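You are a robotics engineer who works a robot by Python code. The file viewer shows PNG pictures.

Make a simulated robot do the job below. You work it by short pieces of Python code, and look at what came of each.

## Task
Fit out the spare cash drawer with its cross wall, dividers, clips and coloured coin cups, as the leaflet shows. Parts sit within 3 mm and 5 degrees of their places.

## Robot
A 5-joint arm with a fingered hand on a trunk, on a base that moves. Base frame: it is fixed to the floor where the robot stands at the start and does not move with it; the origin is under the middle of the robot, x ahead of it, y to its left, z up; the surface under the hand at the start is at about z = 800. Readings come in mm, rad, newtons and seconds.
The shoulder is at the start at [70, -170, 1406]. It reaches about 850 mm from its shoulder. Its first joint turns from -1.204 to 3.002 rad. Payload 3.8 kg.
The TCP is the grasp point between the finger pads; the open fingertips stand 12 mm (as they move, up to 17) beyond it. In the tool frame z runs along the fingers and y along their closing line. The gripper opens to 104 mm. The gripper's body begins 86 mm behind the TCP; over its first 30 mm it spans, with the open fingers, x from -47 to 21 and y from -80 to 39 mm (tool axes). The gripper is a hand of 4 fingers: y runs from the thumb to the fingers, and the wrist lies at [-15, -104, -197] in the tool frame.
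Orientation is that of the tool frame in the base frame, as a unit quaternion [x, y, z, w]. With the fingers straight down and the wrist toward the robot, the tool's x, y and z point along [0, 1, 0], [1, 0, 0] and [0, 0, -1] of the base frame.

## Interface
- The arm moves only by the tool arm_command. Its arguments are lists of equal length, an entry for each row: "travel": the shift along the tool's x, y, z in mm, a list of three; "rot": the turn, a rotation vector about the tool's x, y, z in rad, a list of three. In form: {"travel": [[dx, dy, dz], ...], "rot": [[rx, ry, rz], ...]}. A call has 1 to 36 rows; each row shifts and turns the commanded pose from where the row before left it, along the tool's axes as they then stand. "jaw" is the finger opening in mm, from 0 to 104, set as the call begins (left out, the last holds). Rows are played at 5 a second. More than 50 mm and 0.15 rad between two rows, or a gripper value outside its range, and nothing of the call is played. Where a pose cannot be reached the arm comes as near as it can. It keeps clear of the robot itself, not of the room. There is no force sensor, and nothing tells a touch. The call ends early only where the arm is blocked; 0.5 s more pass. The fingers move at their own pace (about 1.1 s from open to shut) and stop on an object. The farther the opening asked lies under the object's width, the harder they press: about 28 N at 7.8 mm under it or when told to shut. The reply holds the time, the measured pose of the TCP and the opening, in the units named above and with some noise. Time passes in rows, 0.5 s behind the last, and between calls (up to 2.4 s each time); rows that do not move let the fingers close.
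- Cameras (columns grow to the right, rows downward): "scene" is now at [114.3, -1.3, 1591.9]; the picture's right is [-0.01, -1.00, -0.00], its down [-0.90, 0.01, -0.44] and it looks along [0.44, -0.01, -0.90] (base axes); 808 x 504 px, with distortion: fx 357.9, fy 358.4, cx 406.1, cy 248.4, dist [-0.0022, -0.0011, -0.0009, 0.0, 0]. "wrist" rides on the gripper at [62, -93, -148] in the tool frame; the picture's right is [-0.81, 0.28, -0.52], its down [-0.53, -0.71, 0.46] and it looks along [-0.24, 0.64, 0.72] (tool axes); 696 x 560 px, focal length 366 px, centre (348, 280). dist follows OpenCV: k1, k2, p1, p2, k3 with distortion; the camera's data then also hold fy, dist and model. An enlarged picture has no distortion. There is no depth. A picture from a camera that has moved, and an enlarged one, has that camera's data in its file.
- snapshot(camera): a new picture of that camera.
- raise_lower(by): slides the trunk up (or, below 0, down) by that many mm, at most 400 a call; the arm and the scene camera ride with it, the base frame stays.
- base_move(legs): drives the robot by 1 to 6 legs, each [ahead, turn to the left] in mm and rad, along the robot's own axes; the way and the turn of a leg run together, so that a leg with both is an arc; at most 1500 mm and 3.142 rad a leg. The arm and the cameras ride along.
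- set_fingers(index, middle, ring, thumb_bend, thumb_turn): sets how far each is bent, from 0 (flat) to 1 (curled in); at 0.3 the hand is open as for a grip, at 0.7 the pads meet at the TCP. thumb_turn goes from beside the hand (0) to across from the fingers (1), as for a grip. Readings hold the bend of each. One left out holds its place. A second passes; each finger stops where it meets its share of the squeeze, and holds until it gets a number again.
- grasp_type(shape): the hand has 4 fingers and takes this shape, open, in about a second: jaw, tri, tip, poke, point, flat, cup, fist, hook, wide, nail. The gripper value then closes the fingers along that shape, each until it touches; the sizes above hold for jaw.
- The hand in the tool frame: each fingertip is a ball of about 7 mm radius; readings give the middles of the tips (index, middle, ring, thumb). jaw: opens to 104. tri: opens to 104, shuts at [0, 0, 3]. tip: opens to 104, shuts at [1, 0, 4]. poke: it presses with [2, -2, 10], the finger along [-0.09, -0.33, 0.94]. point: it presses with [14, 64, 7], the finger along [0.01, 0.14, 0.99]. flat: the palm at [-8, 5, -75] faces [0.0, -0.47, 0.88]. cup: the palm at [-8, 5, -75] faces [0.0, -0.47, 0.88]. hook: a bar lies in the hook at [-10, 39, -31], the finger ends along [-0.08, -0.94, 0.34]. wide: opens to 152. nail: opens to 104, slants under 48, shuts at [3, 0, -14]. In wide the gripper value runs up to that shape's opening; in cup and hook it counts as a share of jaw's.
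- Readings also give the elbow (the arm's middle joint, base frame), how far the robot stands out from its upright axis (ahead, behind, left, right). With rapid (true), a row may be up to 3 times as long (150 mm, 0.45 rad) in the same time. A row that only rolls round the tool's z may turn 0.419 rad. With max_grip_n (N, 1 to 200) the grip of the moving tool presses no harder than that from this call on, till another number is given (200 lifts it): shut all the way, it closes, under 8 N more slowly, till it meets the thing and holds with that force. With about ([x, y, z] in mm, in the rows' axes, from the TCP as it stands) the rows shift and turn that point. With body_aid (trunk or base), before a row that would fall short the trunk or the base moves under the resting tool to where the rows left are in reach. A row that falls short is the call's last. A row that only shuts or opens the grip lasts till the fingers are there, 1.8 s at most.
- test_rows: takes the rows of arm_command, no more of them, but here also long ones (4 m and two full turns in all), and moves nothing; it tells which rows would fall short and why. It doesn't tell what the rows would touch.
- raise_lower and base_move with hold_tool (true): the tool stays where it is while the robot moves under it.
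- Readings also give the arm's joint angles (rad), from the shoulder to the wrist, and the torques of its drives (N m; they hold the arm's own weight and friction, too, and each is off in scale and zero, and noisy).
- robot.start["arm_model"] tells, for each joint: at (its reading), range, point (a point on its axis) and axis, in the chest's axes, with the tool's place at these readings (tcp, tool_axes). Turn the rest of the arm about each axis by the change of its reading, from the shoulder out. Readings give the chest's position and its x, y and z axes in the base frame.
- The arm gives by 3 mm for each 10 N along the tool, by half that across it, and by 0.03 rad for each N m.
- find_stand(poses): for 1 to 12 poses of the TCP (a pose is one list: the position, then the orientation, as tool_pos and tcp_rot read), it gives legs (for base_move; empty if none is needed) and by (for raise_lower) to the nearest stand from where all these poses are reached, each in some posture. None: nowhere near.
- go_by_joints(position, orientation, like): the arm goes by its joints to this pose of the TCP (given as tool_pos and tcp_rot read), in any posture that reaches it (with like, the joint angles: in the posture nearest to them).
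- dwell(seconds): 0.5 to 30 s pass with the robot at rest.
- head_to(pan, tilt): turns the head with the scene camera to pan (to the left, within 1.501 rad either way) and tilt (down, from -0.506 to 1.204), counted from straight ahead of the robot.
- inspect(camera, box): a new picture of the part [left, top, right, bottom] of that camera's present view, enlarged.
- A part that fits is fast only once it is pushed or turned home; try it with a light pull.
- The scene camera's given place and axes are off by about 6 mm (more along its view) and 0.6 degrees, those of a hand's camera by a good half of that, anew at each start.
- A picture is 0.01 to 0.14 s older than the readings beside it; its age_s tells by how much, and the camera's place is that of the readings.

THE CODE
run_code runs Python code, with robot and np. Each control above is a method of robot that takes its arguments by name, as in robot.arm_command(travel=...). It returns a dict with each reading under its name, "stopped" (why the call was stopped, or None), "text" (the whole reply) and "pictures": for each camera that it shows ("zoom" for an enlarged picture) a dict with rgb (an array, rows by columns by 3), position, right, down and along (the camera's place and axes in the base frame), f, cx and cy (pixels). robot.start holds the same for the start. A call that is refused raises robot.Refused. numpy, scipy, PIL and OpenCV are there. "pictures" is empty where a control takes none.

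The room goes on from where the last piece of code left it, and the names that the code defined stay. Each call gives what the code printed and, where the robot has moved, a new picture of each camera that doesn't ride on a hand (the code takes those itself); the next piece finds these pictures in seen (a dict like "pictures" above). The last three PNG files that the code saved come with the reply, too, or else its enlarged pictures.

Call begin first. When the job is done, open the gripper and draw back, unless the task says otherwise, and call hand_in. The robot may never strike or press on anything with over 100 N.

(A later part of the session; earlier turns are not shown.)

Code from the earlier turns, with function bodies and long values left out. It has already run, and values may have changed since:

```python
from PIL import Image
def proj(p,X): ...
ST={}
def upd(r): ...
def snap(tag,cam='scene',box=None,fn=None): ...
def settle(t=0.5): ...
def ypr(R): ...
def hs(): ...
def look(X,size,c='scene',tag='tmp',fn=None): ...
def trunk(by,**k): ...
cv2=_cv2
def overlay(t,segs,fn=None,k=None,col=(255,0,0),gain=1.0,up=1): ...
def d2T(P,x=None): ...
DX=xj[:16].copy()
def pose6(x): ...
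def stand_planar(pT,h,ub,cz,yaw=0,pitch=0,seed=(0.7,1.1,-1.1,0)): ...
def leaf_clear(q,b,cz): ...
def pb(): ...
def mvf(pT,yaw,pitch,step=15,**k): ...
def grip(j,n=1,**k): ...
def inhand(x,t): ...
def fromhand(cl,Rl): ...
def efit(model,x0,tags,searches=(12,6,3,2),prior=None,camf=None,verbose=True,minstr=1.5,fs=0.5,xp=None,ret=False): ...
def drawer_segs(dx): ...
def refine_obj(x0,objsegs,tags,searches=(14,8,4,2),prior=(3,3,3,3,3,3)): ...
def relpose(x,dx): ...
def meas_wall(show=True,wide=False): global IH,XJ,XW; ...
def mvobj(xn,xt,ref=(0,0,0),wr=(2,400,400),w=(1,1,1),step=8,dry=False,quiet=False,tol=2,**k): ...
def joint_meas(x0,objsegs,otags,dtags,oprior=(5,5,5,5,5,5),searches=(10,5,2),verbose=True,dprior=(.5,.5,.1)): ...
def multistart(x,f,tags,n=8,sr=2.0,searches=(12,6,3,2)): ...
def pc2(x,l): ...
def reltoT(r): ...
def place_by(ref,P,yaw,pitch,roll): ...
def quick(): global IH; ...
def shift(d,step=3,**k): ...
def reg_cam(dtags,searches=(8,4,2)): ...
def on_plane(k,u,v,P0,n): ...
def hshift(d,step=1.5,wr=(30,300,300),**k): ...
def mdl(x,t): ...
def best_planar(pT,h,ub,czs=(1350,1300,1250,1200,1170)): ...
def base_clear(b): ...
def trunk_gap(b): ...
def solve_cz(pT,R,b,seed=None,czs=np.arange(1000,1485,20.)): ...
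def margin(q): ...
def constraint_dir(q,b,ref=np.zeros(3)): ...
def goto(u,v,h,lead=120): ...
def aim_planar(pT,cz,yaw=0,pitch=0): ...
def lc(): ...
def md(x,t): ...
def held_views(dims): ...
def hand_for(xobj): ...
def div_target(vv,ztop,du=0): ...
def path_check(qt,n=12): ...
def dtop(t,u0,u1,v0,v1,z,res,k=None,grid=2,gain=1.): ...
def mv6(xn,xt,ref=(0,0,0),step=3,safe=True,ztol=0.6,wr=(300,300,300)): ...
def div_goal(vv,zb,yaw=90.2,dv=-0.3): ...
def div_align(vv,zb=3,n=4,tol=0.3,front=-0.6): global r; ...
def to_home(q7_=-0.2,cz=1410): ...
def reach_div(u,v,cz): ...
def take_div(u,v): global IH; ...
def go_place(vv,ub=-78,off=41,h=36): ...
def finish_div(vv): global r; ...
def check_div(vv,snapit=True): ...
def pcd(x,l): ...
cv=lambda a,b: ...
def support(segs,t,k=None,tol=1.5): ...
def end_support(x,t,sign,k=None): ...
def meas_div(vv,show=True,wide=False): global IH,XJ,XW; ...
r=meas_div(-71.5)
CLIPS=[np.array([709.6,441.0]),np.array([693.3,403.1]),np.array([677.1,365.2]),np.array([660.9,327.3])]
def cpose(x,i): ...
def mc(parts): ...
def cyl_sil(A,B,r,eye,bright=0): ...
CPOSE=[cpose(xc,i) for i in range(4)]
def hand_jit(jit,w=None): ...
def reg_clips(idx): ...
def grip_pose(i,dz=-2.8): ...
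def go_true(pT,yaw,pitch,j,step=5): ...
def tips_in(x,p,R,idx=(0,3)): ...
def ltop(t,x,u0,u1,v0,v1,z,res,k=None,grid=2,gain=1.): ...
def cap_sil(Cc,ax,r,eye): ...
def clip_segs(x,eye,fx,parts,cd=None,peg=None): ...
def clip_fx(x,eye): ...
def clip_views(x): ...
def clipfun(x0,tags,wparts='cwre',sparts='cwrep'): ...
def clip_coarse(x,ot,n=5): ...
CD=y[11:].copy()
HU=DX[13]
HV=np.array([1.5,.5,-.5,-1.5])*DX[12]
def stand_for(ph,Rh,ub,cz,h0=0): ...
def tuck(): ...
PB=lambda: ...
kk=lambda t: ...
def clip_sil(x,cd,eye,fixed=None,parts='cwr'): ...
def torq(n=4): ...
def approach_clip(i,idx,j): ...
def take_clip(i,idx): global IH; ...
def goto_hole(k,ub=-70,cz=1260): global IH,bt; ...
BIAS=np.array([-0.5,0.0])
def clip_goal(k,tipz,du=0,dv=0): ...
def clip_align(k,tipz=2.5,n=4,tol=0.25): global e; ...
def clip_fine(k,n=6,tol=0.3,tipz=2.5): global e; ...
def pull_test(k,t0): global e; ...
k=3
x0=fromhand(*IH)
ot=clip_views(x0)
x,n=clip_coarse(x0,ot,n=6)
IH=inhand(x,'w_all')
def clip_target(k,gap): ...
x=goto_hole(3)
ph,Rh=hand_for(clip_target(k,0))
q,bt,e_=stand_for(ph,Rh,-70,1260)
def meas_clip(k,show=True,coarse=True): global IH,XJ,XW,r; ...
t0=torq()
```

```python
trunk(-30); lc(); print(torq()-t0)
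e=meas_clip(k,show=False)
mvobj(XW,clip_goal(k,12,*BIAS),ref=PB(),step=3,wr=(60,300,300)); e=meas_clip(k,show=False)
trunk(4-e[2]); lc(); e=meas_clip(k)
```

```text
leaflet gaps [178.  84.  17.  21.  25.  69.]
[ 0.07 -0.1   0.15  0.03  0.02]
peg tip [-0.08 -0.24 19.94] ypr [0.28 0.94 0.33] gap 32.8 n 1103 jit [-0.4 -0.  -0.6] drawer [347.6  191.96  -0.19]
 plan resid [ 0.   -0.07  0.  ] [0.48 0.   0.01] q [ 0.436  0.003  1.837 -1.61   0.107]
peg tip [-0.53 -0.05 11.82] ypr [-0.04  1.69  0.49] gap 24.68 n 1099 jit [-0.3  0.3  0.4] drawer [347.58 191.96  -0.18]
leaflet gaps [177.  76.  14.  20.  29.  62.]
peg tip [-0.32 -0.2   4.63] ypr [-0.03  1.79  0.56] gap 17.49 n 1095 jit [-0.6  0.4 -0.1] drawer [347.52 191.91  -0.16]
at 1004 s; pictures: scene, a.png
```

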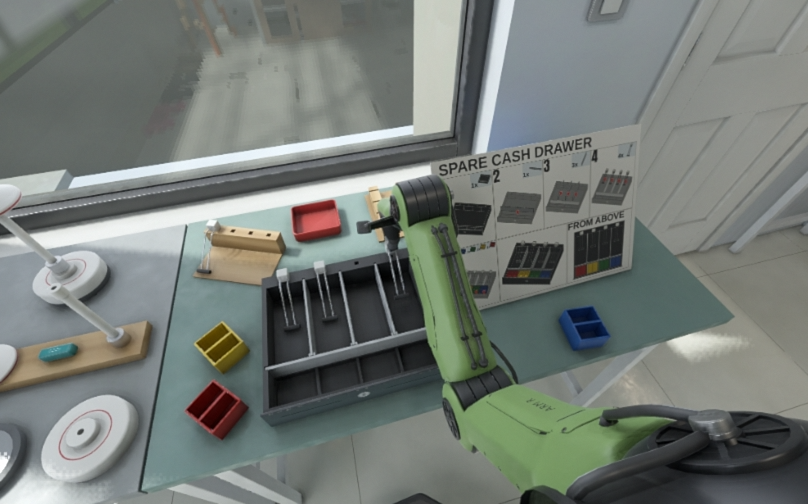

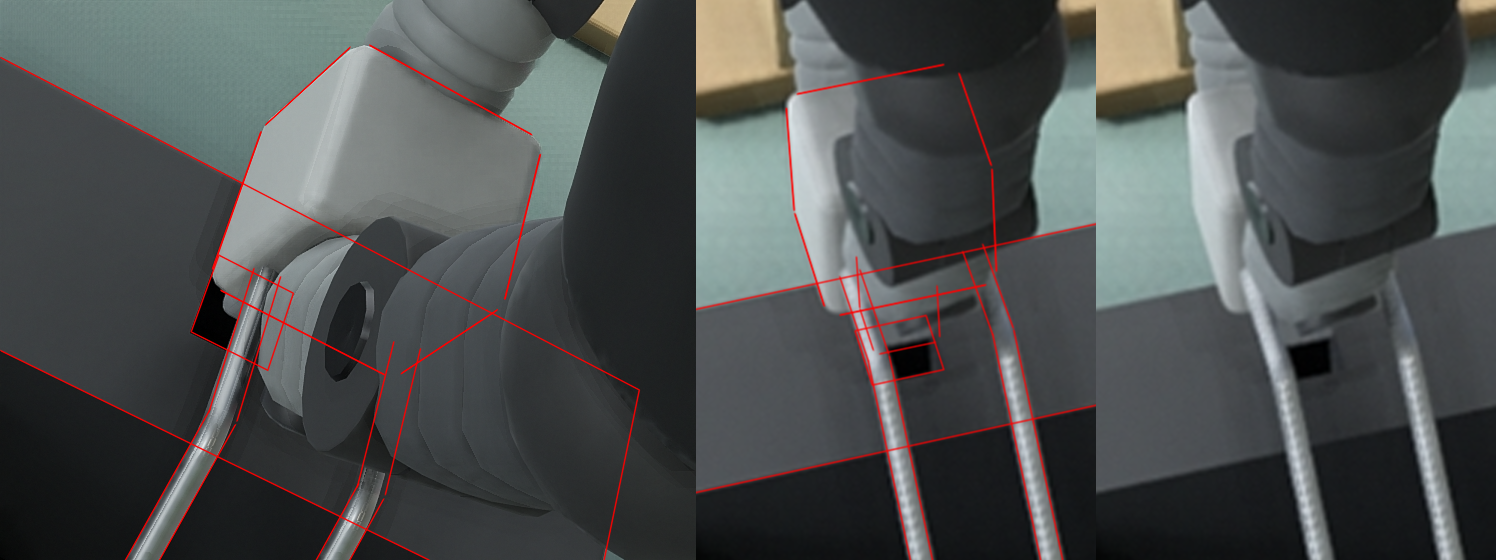

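```python
def insert_clip(k):
    global e,t0
    t0=torq()
    trunk(-e[2]-3); d=torq()-t0; print(d); e=meas_clip(k)
    if e[2]>-1.8 or d[0]<-0.8: print('NOT IN'); return False
    for dz in(-5,-4,-2,-2):
        trunk(dz); d=torq()-t0; print(d); e=meas_clip(k)
        if d[0]<-4: break
    return e[2]<-12
ok=insert_clip(k); lc()
if ok: pull_test(k,t0)
```

```text
[ 0.    0.11 -0.04  0.   -0.03]
peg tip [-0.42 -0.18 -2.7 ] ypr [-0.04  1.7   0.52] gap 10.16 n 1094 jit [-0.3 -0.2  0.4] drawer [347.55 191.95  -0.18]
[ 0.21  0.21  0.04  0.01 -0.03]
peg tip [-0.24 -0.26 -7.89] ypr [-0.04  1.72  0.55] gap 4.96 n 1079 jit [-1.3 -0.2  0.2] drawer [347.53 191.95  -0.17]
[ 0.08  0.02 -0.06  0.   -0.01]
peg tip [  0.06   0.07 -12.32] ypr [ 0.1   1.48 -0.02] gap 0.54 n 1056 jit [-1.3  0.5 -0.2] drawer [347.56 191.99  -0.21]
[-1.28 -0.01 -0.6  -0.35 -0.07]
peg tip [ -0.63  -0.03 -13.5 ] ypr [-0.17  2.01 -0.07] gap -0.64 n 1065 jit [ 0.2 -0.2 -0.7] drawer [347.66 191.91  -0.18]
[-3.    0.01 -1.42 -0.67 -0.07]
peg tip [ -0.46  -0.27 -13.31] ypr [-0.19  1.98 -0.14] gap -0.46 n 1060 jit [ 0.1 -0.2 -0.7] drawer [347.66 191.95  -0.18]
leaflet gaps [166.  67.  11.  20.  35.  55.]
press [-5.17 -0.01 -2.56 -1.04 -0.14]
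peg tip [ -0.47  -0.22 -13.16] ypr [-0.2   2.01 -0.14] gap -0.31 n 1077 jit [-0.4  0.3 -0.1] drawer [347.57 191.9   -0.2 ]
pull 8 [2.72 0.37 0.97 0.63 0.01]
peg tip [ -0.42  -0.23 -13.25] ypr [-0.17  2.07 -0.02] gap -0.4 n 1079 jit [-0.1  0.9  1.1] drawer [347.63 191.94  -0.19]
[-0.75  0.3  -0.64 -0.2  -0.07]
at 1046 s; pictures: scene, a.png
```

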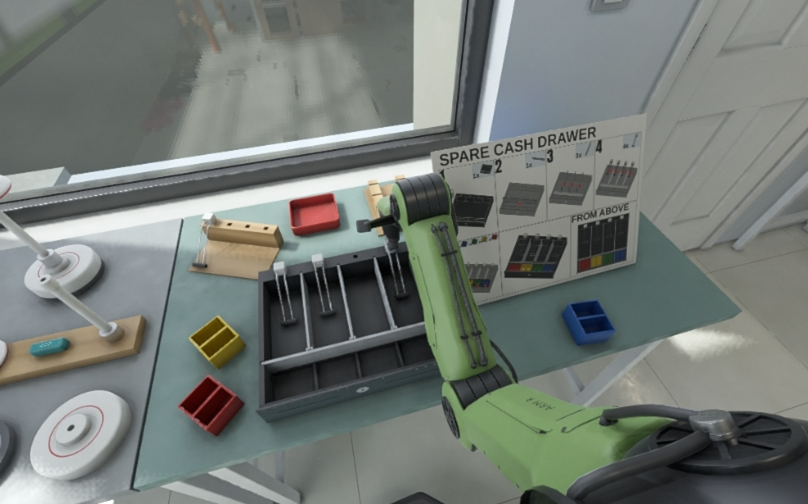

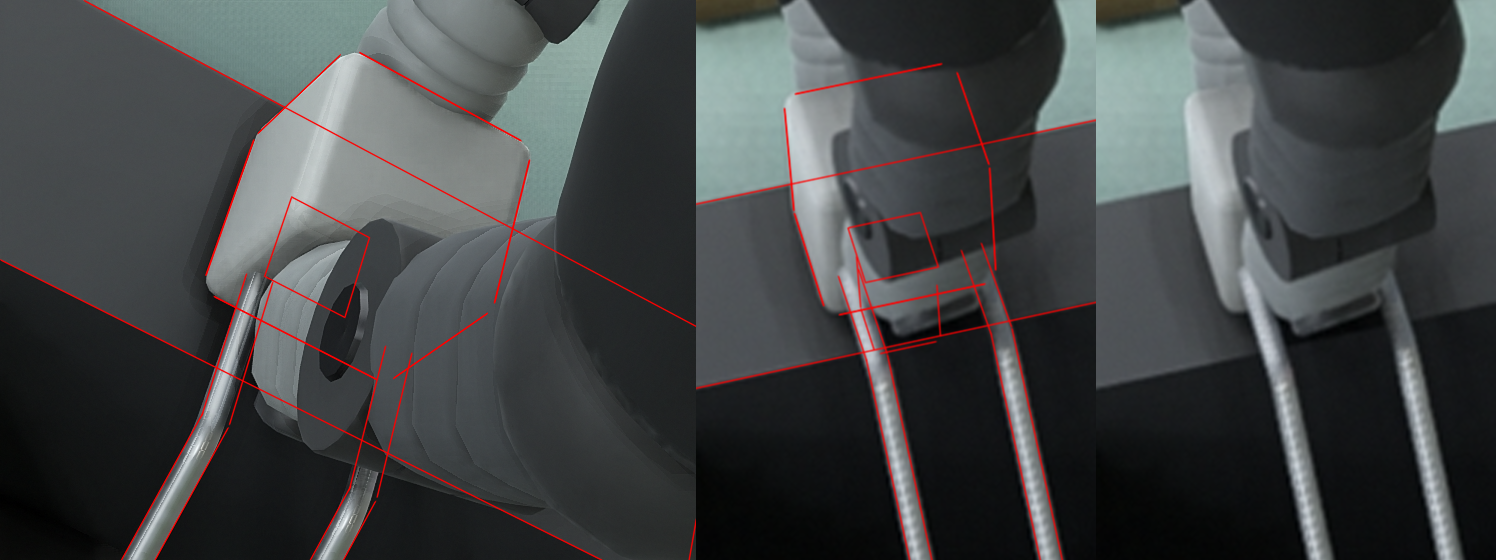

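```python
grip(32); trunk(40); lc()
look(d2T([HU,HV[k],10]),70,'wrist',tag='t1',fn='a.png')
trunk(1440-ST['chest position'][2]); lc(); tuck()
upd(robot.base_move(legs=[[-120.0,0.0]])); settle(); pb()
i=0; czp=1220
q,b,e_=stand_planar(np.r_[CLIPS[i],868],-10,-15,czp,yaw=-24.3); print(q,b,e_,base_clear(b),trunk_gap(b))
to_home(q7_=0.31)
goto(b[0],b[1],-10,lead=150)
upd(robot.head_to(pan=-0.15,tilt=0.75))
```

```text
open 32.2 [0.57, 0.93, 0.95, 0.57, 1.0] [[1.1, 22.6, 4.2], [-8.6, -3.2, -46.8], [-25.4, -7.6, -55.6], [-0.3, -23.9, 2.8]]
leaflet gaps [185.  85.  18.  21.  25.  70.]
leaflet gaps [279. 218. 132. 101.  50. 198.]
path: tcp min [ 392.   76. 1096.] max [ 524.   84. 1110.] leaflet gap 49
hand T [ 390.2   75.  1095.7] ypr [-1.03  0.15  3.76] open 32.2 q [ 0.099  0.     2.302 -1.754  0.112] base [-71.6 193.6] 4.12 chest z 1437.9
base [-194.8  184.7] 4.23
[ 0.944  0.     0.     0.779  0.    -1.053  0.314] [-15.    715.232  -0.175] 3.410605131648481e-13 47.61437327821375 97.94965379998956
path: tcp min [ 269.   67. 1069.] max [ 273.   74. 1071.] leaflet gap 199
hand T [ 274.7   75.9 1071.9] ypr [-9.59  1.06 10.6 ] open 32.2 q [ 0.098 -0.002  2.302 -1.749  0.305] base [-192.7  184.7] 4.23 chest z 1410.5
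base [-18.3 714.3] -10.0
at 1083 s; pictures: scene, a.png
```

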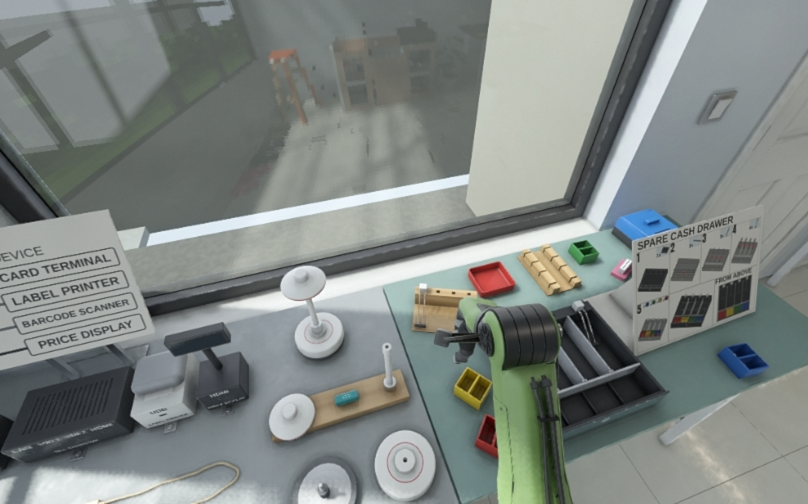

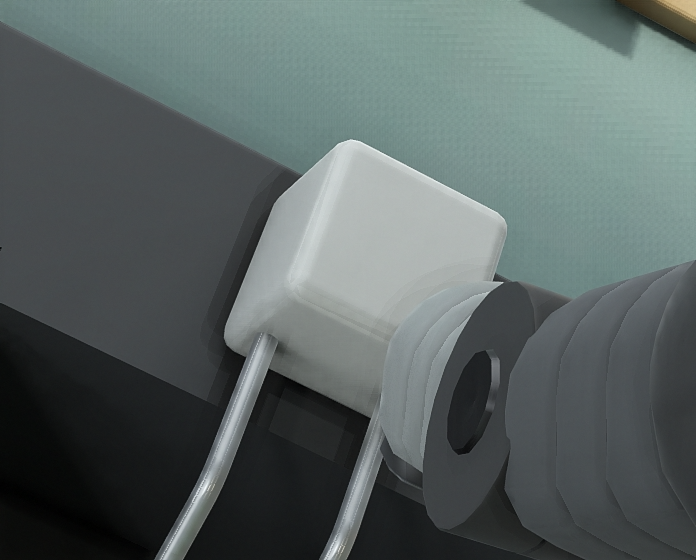

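```python
dzc=ST['chest position'][2]-czp
mvf([CPOSE[i][0],CPOSE[i][1],890+dzc],-24.3,0); hs()
trunk(czp+25-ST['chest position'][2]); hs()
j,segs,cf=reg_clips([0]); print(j)
Image.fromarray(np.hstack([overlay('k0',segs,k=cf(j,'k0')),overlay('kr',segs,k=cf(j,'kr'))])).save('c.png')
if np.abs(j[:3]).max()<3: j=approach_clip(0,[0],j)
```

```text
resid [-0. -0. -0.] [ 0. -0.  0.]
hand T [ 711.8  444.6 1080.1] ypr [-24.13   0.23  11.29] open 32.2 q [ 0.974 -0.005  0.798 -1.103  0.318] base [-17.6 713.7] -10.0 chest z 1410.3
hand T [ 711.8  444.6 1080.1] ypr [-24.13   0.23  11.29] open 32.2 q [ 0.974 -0.005  0.798 -1.103  0.318] base [-17.6 713.7] -10.0 chest z 1410.3
hand T [712.1 444.  916.6] ypr [-24.14   0.25  11.38] open 32.2 q [ 0.974 -0.005  0.792 -1.1    0.318] base [-17.7 712.8] -10.0 chest z 1246.0
pts 366 median px 0.24 inl 0.78
[-0.323  1.243  0.093 -0.     0.    -0.   ]
pts 340 median px 0.17 inl 0.85
tips [array([23.1,  2.3,  7.5]), array([-23.4,   0.5,   8.5])] [-1.65  0.38 -0.27 -0.   -0.   -0.  ]
pts 388 median px 0.22 inl 0.85
tips [array([22.4,  1. , -6.5]), array([-24.1,  -0.8,  -5.5])] [-1.41  1.09  0.2  -0.   -0.   -0.  ] [-24.247  -0.188  11.21 ]
at 1096 s; pictures: scene, c.png, a.png, b.png
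```

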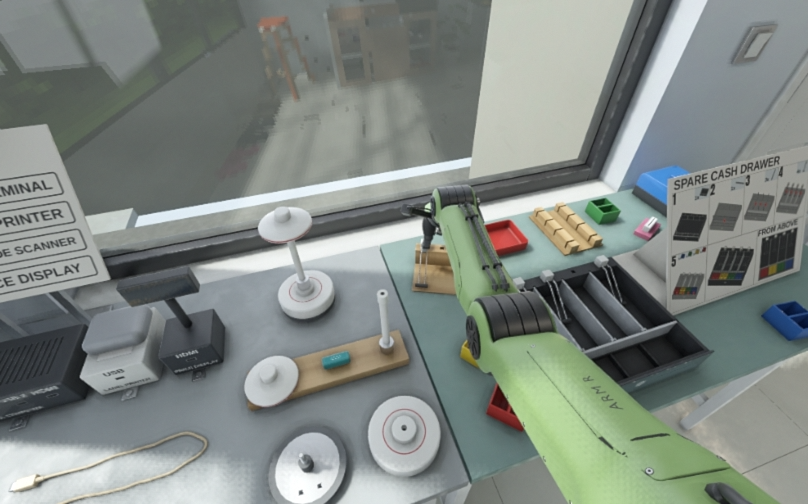

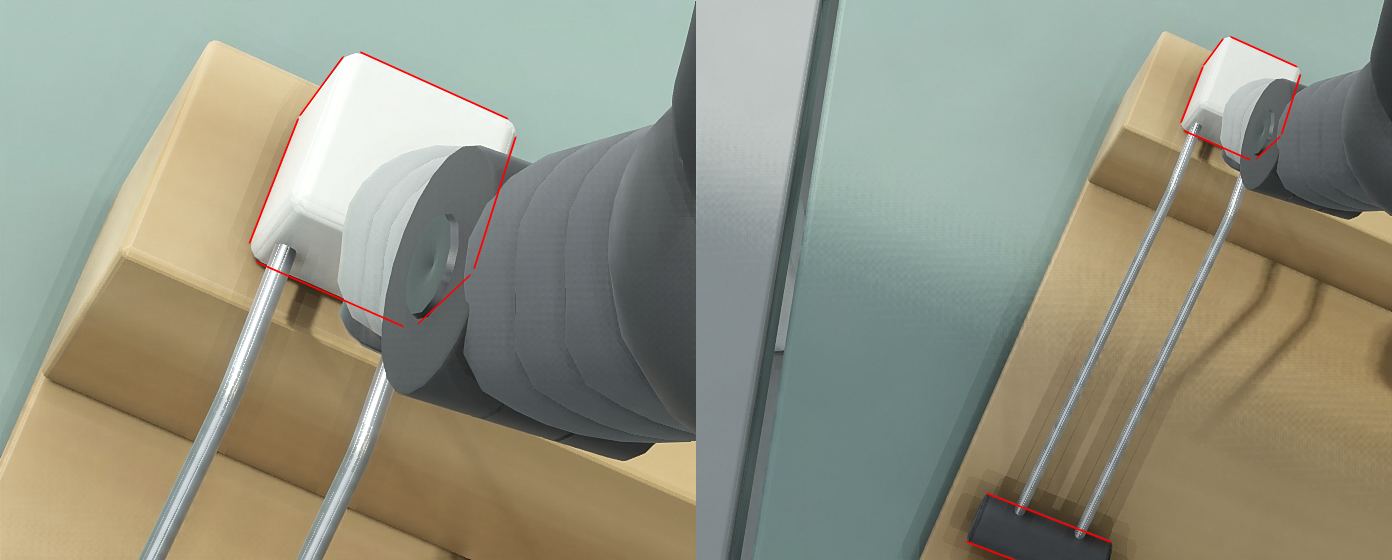

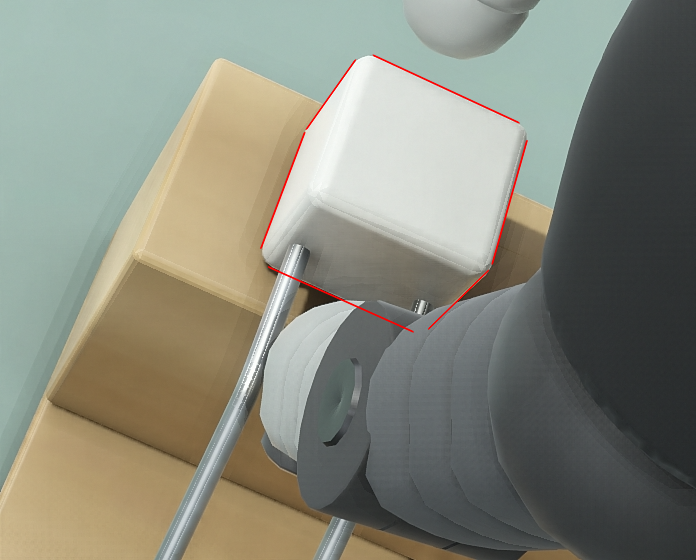

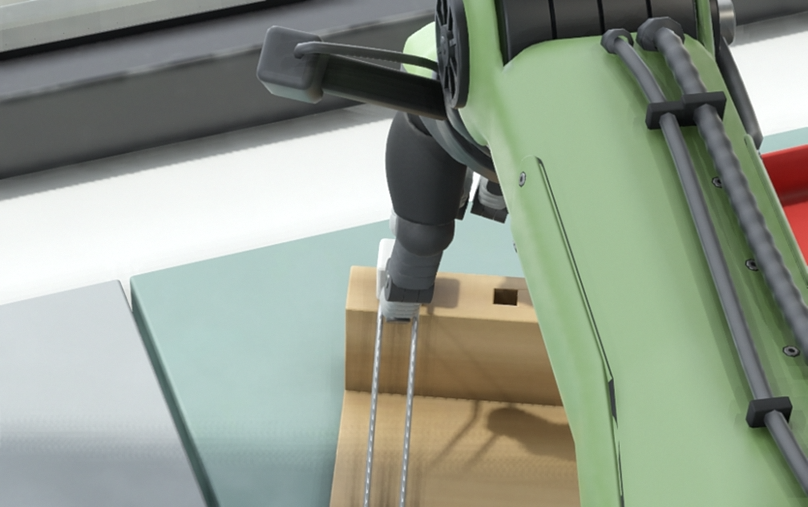

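```python
hshift([0,0.4,0.8],1.5)
take_clip(0,[0])
```

```text
open 13.8 [0.66, 0.98, 1.0, 0.63, 1.0] [[0.8, 11.9, 4.4], [-9.6, -3.3, -54.5], [-24.8, -7.1, -63.0], [0.1, -16.0, 2.9]]
pts 310 median px 0.49 inl 0.79
tips [array([13.5,  0.4, -6.2]), array([-14.4,  -0.6,  -5. ])] [ 0.83 -0.4   0.13 -0.    0.    0.  ]
[ 1.644 -1.54  -1.799]
[25.33 -0.22  5.92  0.75 -0.06] [25.62 -0.5   5.76  0.9  -0.01] 13.8
at 1103 s; pictures: scene, a.png
```

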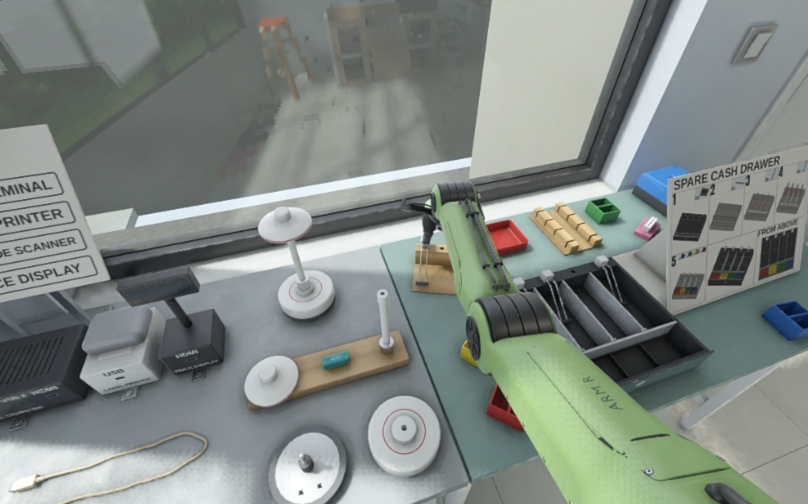

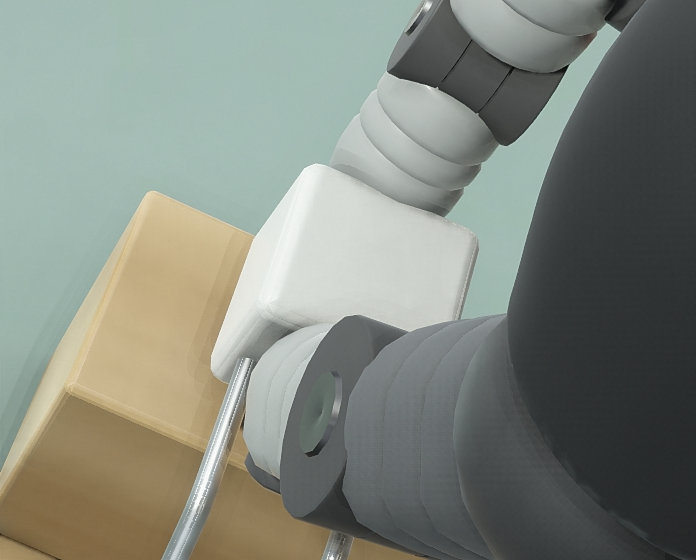

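```python
hshift([0,0,10],2); trunk(40); print(torq(2),ST['opening'])
trunk(1410-ST['chest position'][2]); tuck(); print(ST['opening'])
upd(robot.base_move(legs=[[-160.0,0.0]])); settle(); pb()
k=2; WB=0
ot=clip_views(fromhand(*IH)); x,n=clip_coarse(fromhand(*IH),ot); print(n,x-fromhand(*IH))
if n>600: IH=inhand(x,'w_all')
x=goto_hole(2)
ph,Rh=hand_for(clip_target(k,0)); q,bt,e_=stand_for(ph,Rh,-70,1260); print(k,q,bt[:2],np.degrees(bt[2]),e_,leaf_clear(q,bt,1260).round(),ypr(Rh))
overlay('w_H',clipfun(x,['w_H'])(x,'w_H'),fn='a.png')
```

```text
[25.49 -0.12  5.84  0.92 -0.03] 13.6
path: tcp min [ 407.  440. 1043.] max [ 712.  492. 1070.] leaflet gap 391
hand T [ 406.1  493.2 1069.9] ypr [-24.48   1.64  10.92] open 13.1 q [ 0.105 -0.003  2.302 -1.766  0.318] base [-17.9 714.1] -10.0 chest z 1408.5
13.1
base [-172.9  741.6] -10.0
1005 [ 0.187  0.069 -0.347  0.088  0.826 -0.335]
base [-68.5 146.6] 14.89
1104 [ 1.471 -0.348 -0.162  0.889  1.209  0.237]
leaflet gaps [310. 257. 173. 122. 117. 236.]
 plan resid [ 0.11 -0.42  0.  ] [0.98 0.03 0.08] q [ 0.387  0.005  1.92  -1.609  0.347]
2 [ 0.302  0.     0.     1.809  0.    -1.418  0.315] [-70.    161.861] 13.337307857999079 1.1368683772161603e-13 [198.  92.  65.  75.  89.  96.] [-1.003 -1.288 11.416]
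at 1143 s; pictures: scene, a.png
```

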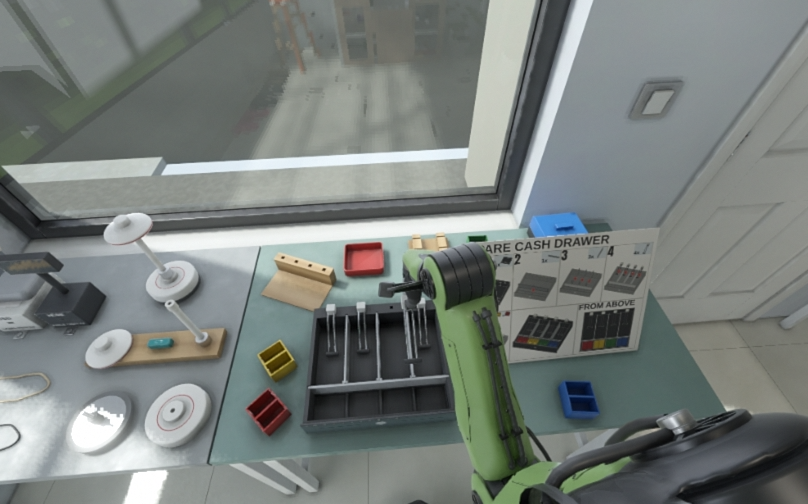

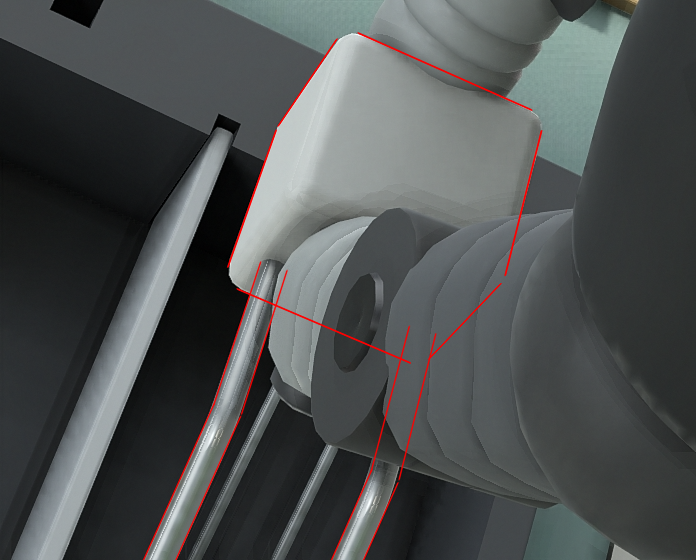

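```python
WB=1
mvobj(x,clip_target(k,60+ST['chest position'][2]-1260),step=12,wr=(100,300,300)); hs()
trunk(1230-ST['chest position'][2]); lc()
e=meas_clip(k,show=False)
mvobj(XW,clip_goal(k,12,*BIAS),ref=PB(),step=3,wr=(60,300,300)); e=meas_clip(k,show=False)
trunk(4-e[2]); lc(); e=meas_clip(k)
```

```text
plan resid [ 0.11 -0.42  0.  ] [0.98 0.03 0.08] q [ 0.387  0.005  1.92  -1.609  0.347]
hand T [ 525.4  153.3 1085.4] ypr [-0.77 -1.08 12.15] open 13.0 q [ 0.391  0.003  1.916 -1.613  0.344] base [-68.5 146.7] 14.89 chest z 1408.2
leaflet gaps [163. 100.  64.  74.  82. 100.]
peg tip [ 0.2  -0.91 17.03] ypr [0.19 1.28 0.73] gap 29.89 n 1136 jit [-0.3 -0.3  0.7] drawer [347.62 191.87  -0.18]
 plan resid [ 0.03 -0.12  0.  ] [0.87 0.01 0.02] q [ 0.383  0.004  1.909 -1.603  0.348]
peg tip [-0.25  0.49 12.19] ypr [-0.06  1.19  1.12] gap 25.05 n 1149 jit [-1.2  0.2  1.8] drawer [347.53 191.89  -0.18]
leaflet gaps [160.  94.  62.  72.  83.  96.]
peg tip [-0.18 -0.42  4.87] ypr [-0.11  0.51  1.  ] gap 17.73 n 1105 jit [-0.9  0.1 -0.5] drawer [347.56 191.84  -0.17]
at 1153 s; pictures: scene, a.png
```

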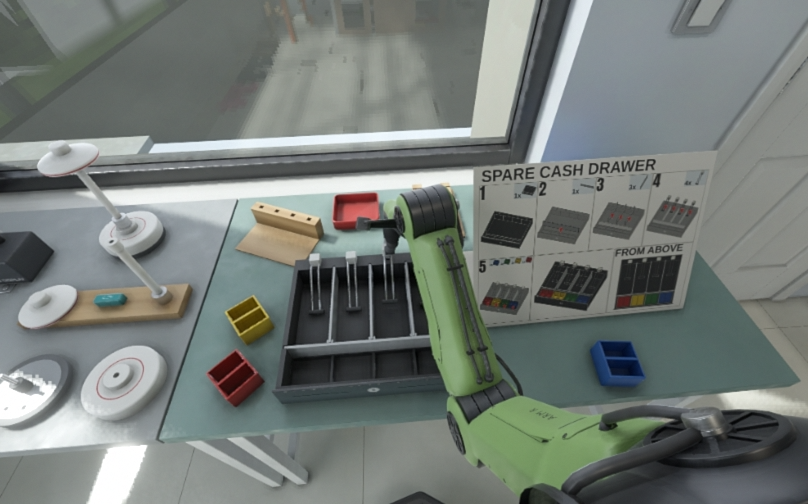

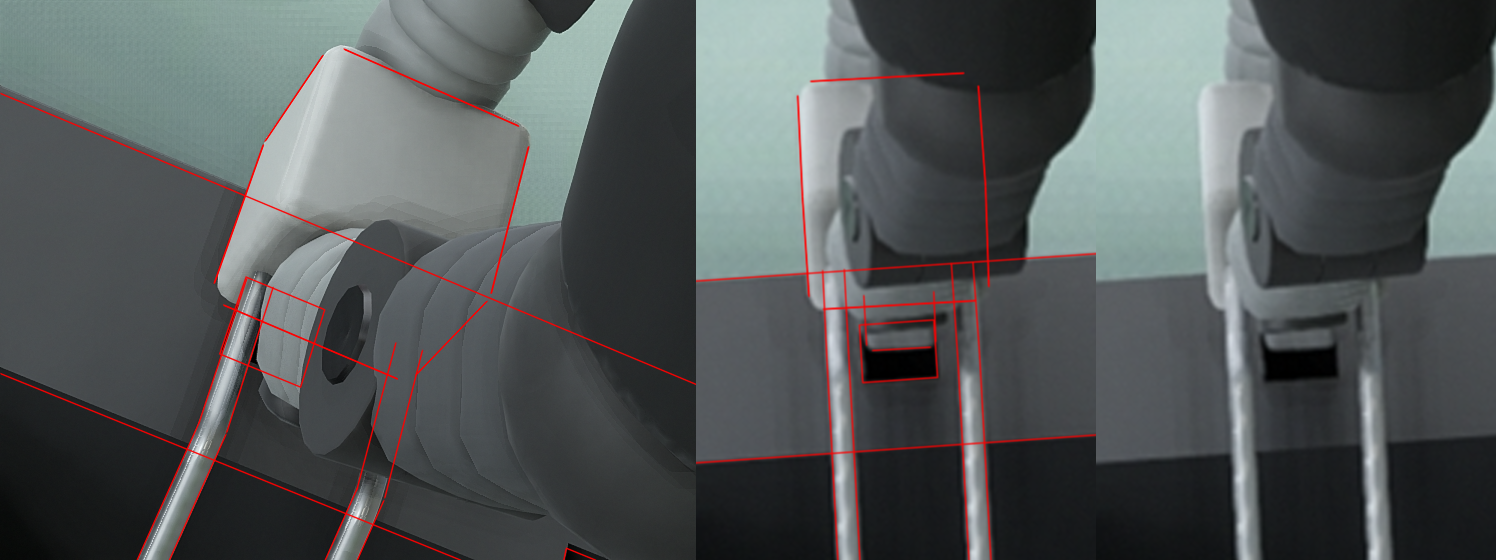

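```python
upd(robot.dwell(seconds=1.0))
e=meas_clip(k); e=meas_clip(k)
```

```text
peg tip [-0.03 -0.43  4.71] ypr [-0.1   0.45  0.98] gap 17.57 n 1128 jit [-1.   0.1 -0.3] drawer [347.55 191.84  -0.17]
peg tip [-0.07 -0.43  4.75] ypr [-0.1   0.47  0.99] gap 17.62 n 1137 jit [-1.   0.1 -0.3] drawer [347.55 191.84  -0.17]
at 1154 s; pictures: scene, a.png
```

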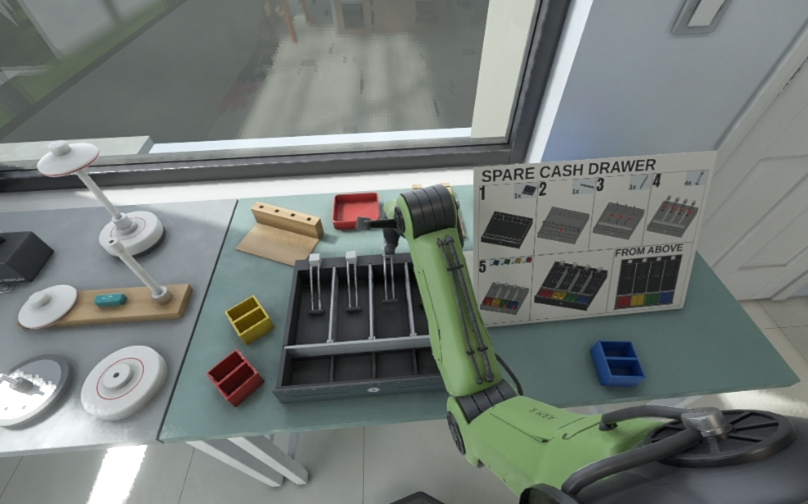

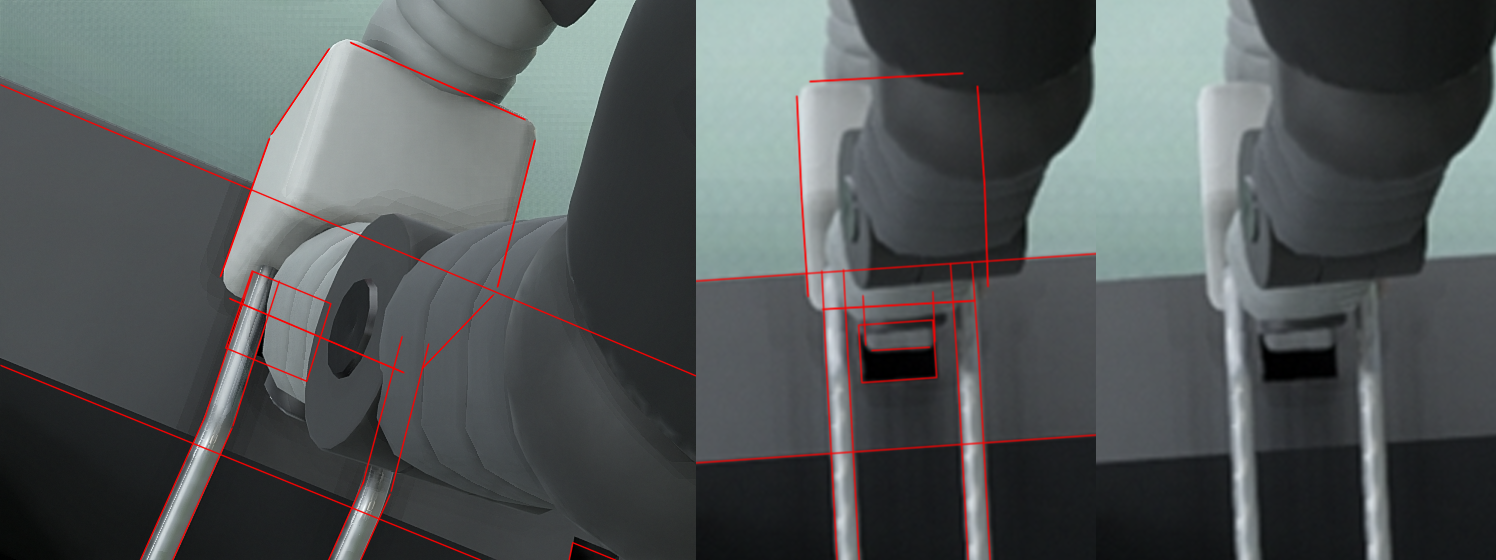

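```python
_jm=joint_meas
def joint_meas2(x,f,ot,dt,searches=None,verbose=False):
    best=None
    for S in((6,4,3,2),(12,8,5,3,2),(20,12,6,3,2)):
        XJ,model,camf=_jm(x,f,ot,dt,searches=S,verbose=False)
        tg=list(dict.fromkeys(list(ot)+list(dt)))
        X2,n=efit(model,XJ,tg,searches=(1.5,),prior=[5]*6+[.7]*3+[.001]*3+[.5,.5,.1],verbose=False,camf=camf,ret=True)
        print('  search',S[0],n)
        if best is None or n>best[0]: best=(n,XJ,model,camf)
    return best[1:]
joint_meas=joint_meas2
e=meas_clip(k)
```

```text
search 6 2073
  search 12 2546
  search 20 2549
peg tip [-0.24 -0.47  4.11] ypr [-0.1   1.17  1.05] gap 16.97 n 1132 jit [-1.3  0.2 -0.1] drawer [347.57 191.84  -0.16]
at 1154 s; pictures: a.png
```

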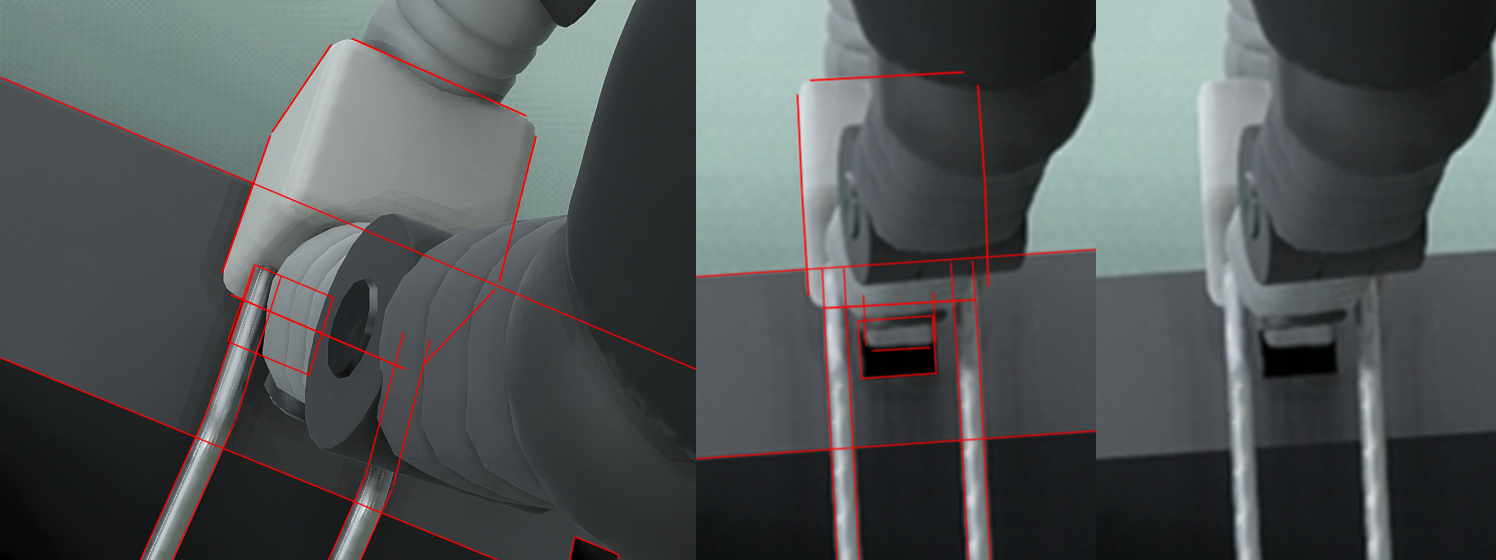

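```python
def joint_meas2(x,f,ot,dt,searches=None,verbose=False):
    best=None
    for S in((6,4,3,2),(14,8,5,3,2)):
        XJ,model,camf=_jm(x,f,ot,dt,searches=S,verbose=False)
        tg=list(dict.fromkeys(list(ot)+list(dt)))
        X2,n=efit(model,XJ,tg,searches=(1.5,),prior=[5]*6+[.7]*3+[.001]*3+[.5,.5,.1],verbose=False,camf=camf,ret=True)
        if best is None or n>best[0]: best=(n,XJ,model,camf)
    return best[1:]
joint_meas=joint_meas2
print(clip_fine(k,n=3,tol=0.33,tipz=3.3))
```

```text
peg tip [0.05 0.54 3.89] ypr [-0.06  1.27  1.11] gap 16.75 n 1133 jit [ 0.1  0.1 -0.5] drawer [347.52 191.83  -0.17]
peg tip [-0.31  0.35  3.24] ypr [-0.06  1.31  1.12] gap 16.1 n 1118 jit [-0.5  0.  -0.2] drawer [347.57 191.84  -0.17]
peg tip [-0.28  0.27  3.24] ypr [-0.07  1.29  1.11] gap 16.09 n 1111 jit [-0.4  0.1 -0.2] drawer [347.57 191.84  -0.17]
True
at 1157 s; pictures: scene, a.png
```

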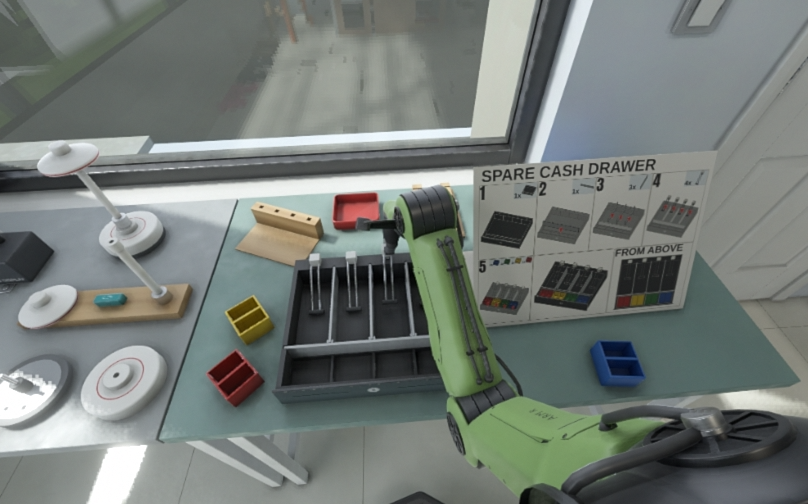

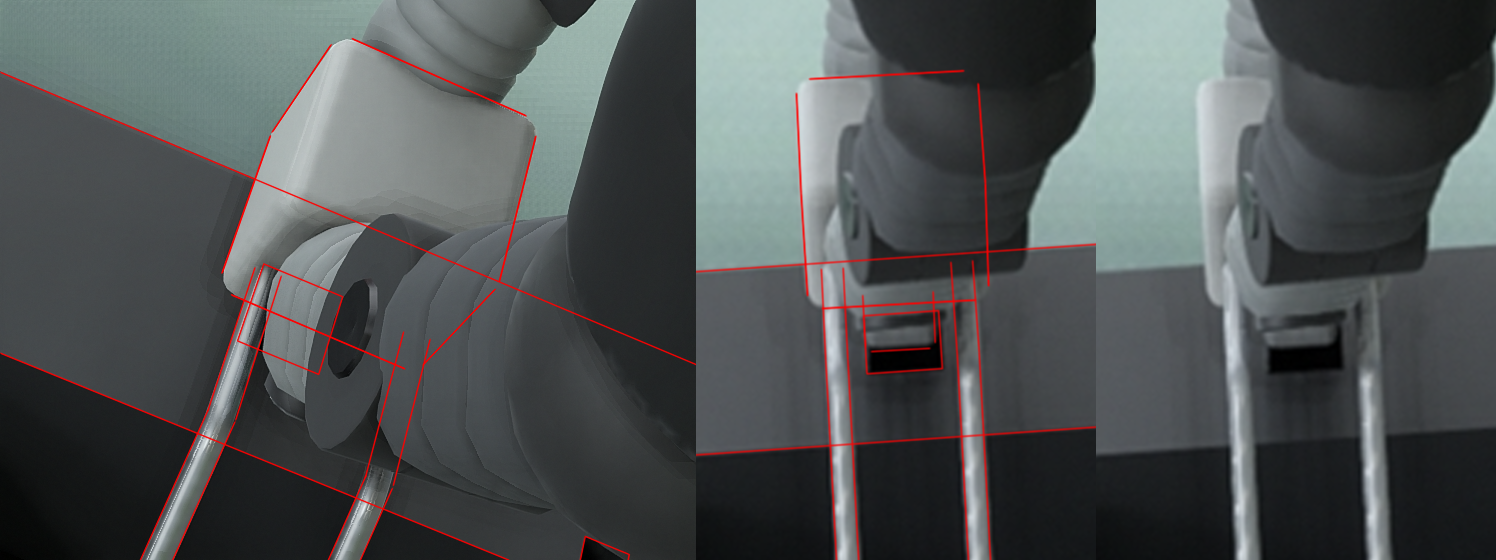

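```python
ok=insert_clip(k); lc()
if ok: pull_test(k,t0)
```

```text
[ 0.04 -0.06 -0.17 -0.03  0.01]
peg tip [-0.9   0.24 -2.36] ypr [-1.41  1.6   0.79] gap 10.5 n 1132 jit [-1.1 -0.4  0.6] drawer [347.57 191.84  -0.17]
[ 0.02  0.22 -0.27 -0.01  0.02]
peg tip [-0.62 -0.05 -7.27] ypr [0.11 0.72 1.12] gap 5.59 n 1070 jit [-0.2  0.5  0.2] drawer [347.54 191.8   -0.18]
[ 0.12  0.07 -0.03  0.    0.  ]
peg tip [ -0.53  -0.04 -11.39] ypr [-0.09  0.95  1.32] gap 1.47 n 1097 jit [-0.1 -0.3 -0. ] drawer [347.56 191.86  -0.18]
[-1.66  0.27 -0.73 -0.49 -0.1 ]
peg tip [ -0.76   0.   -12.4 ] ypr [-0.42  1.63 -0.01] gap 0.46 n 1103 jit [-1.  -0.7  0.1] drawer [347.54 191.9   -0.18]
[-2.8   0.19 -1.46 -0.71 -0.06]
peg tip [ -0.81  -0.02 -12.27] ypr [-0.44  1.53 -0.05] gap 0.59 n 1095 jit [-1.  -0.8  0.1] drawer [347.6  191.93  -0.18]
leaflet gaps [151.  88.  62.  72.  88.  92.]
press [-5.56  0.25 -2.92 -1.28 -0.14]
peg tip [ -0.77   0.03 -12.36] ypr [-0.4   1.51  0.03] gap 0.5 n 1113 jit [-0.6 -0.4  0.3] drawer [347.6  191.84  -0.18]
pull 8 [2.43 0.33 0.81 0.53 0.05]
peg tip [ -0.74  -0.01 -12.43] ypr [-0.42  1.57 -0.05] gap 0.43 n 1094 jit [0.1 0.8 0.7] drawer [347.5  191.87  -0.19]
[-1.96 -0.35 -0.93 -0.87 -0.06]
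at 1198 s; pictures: scene, a.png
```

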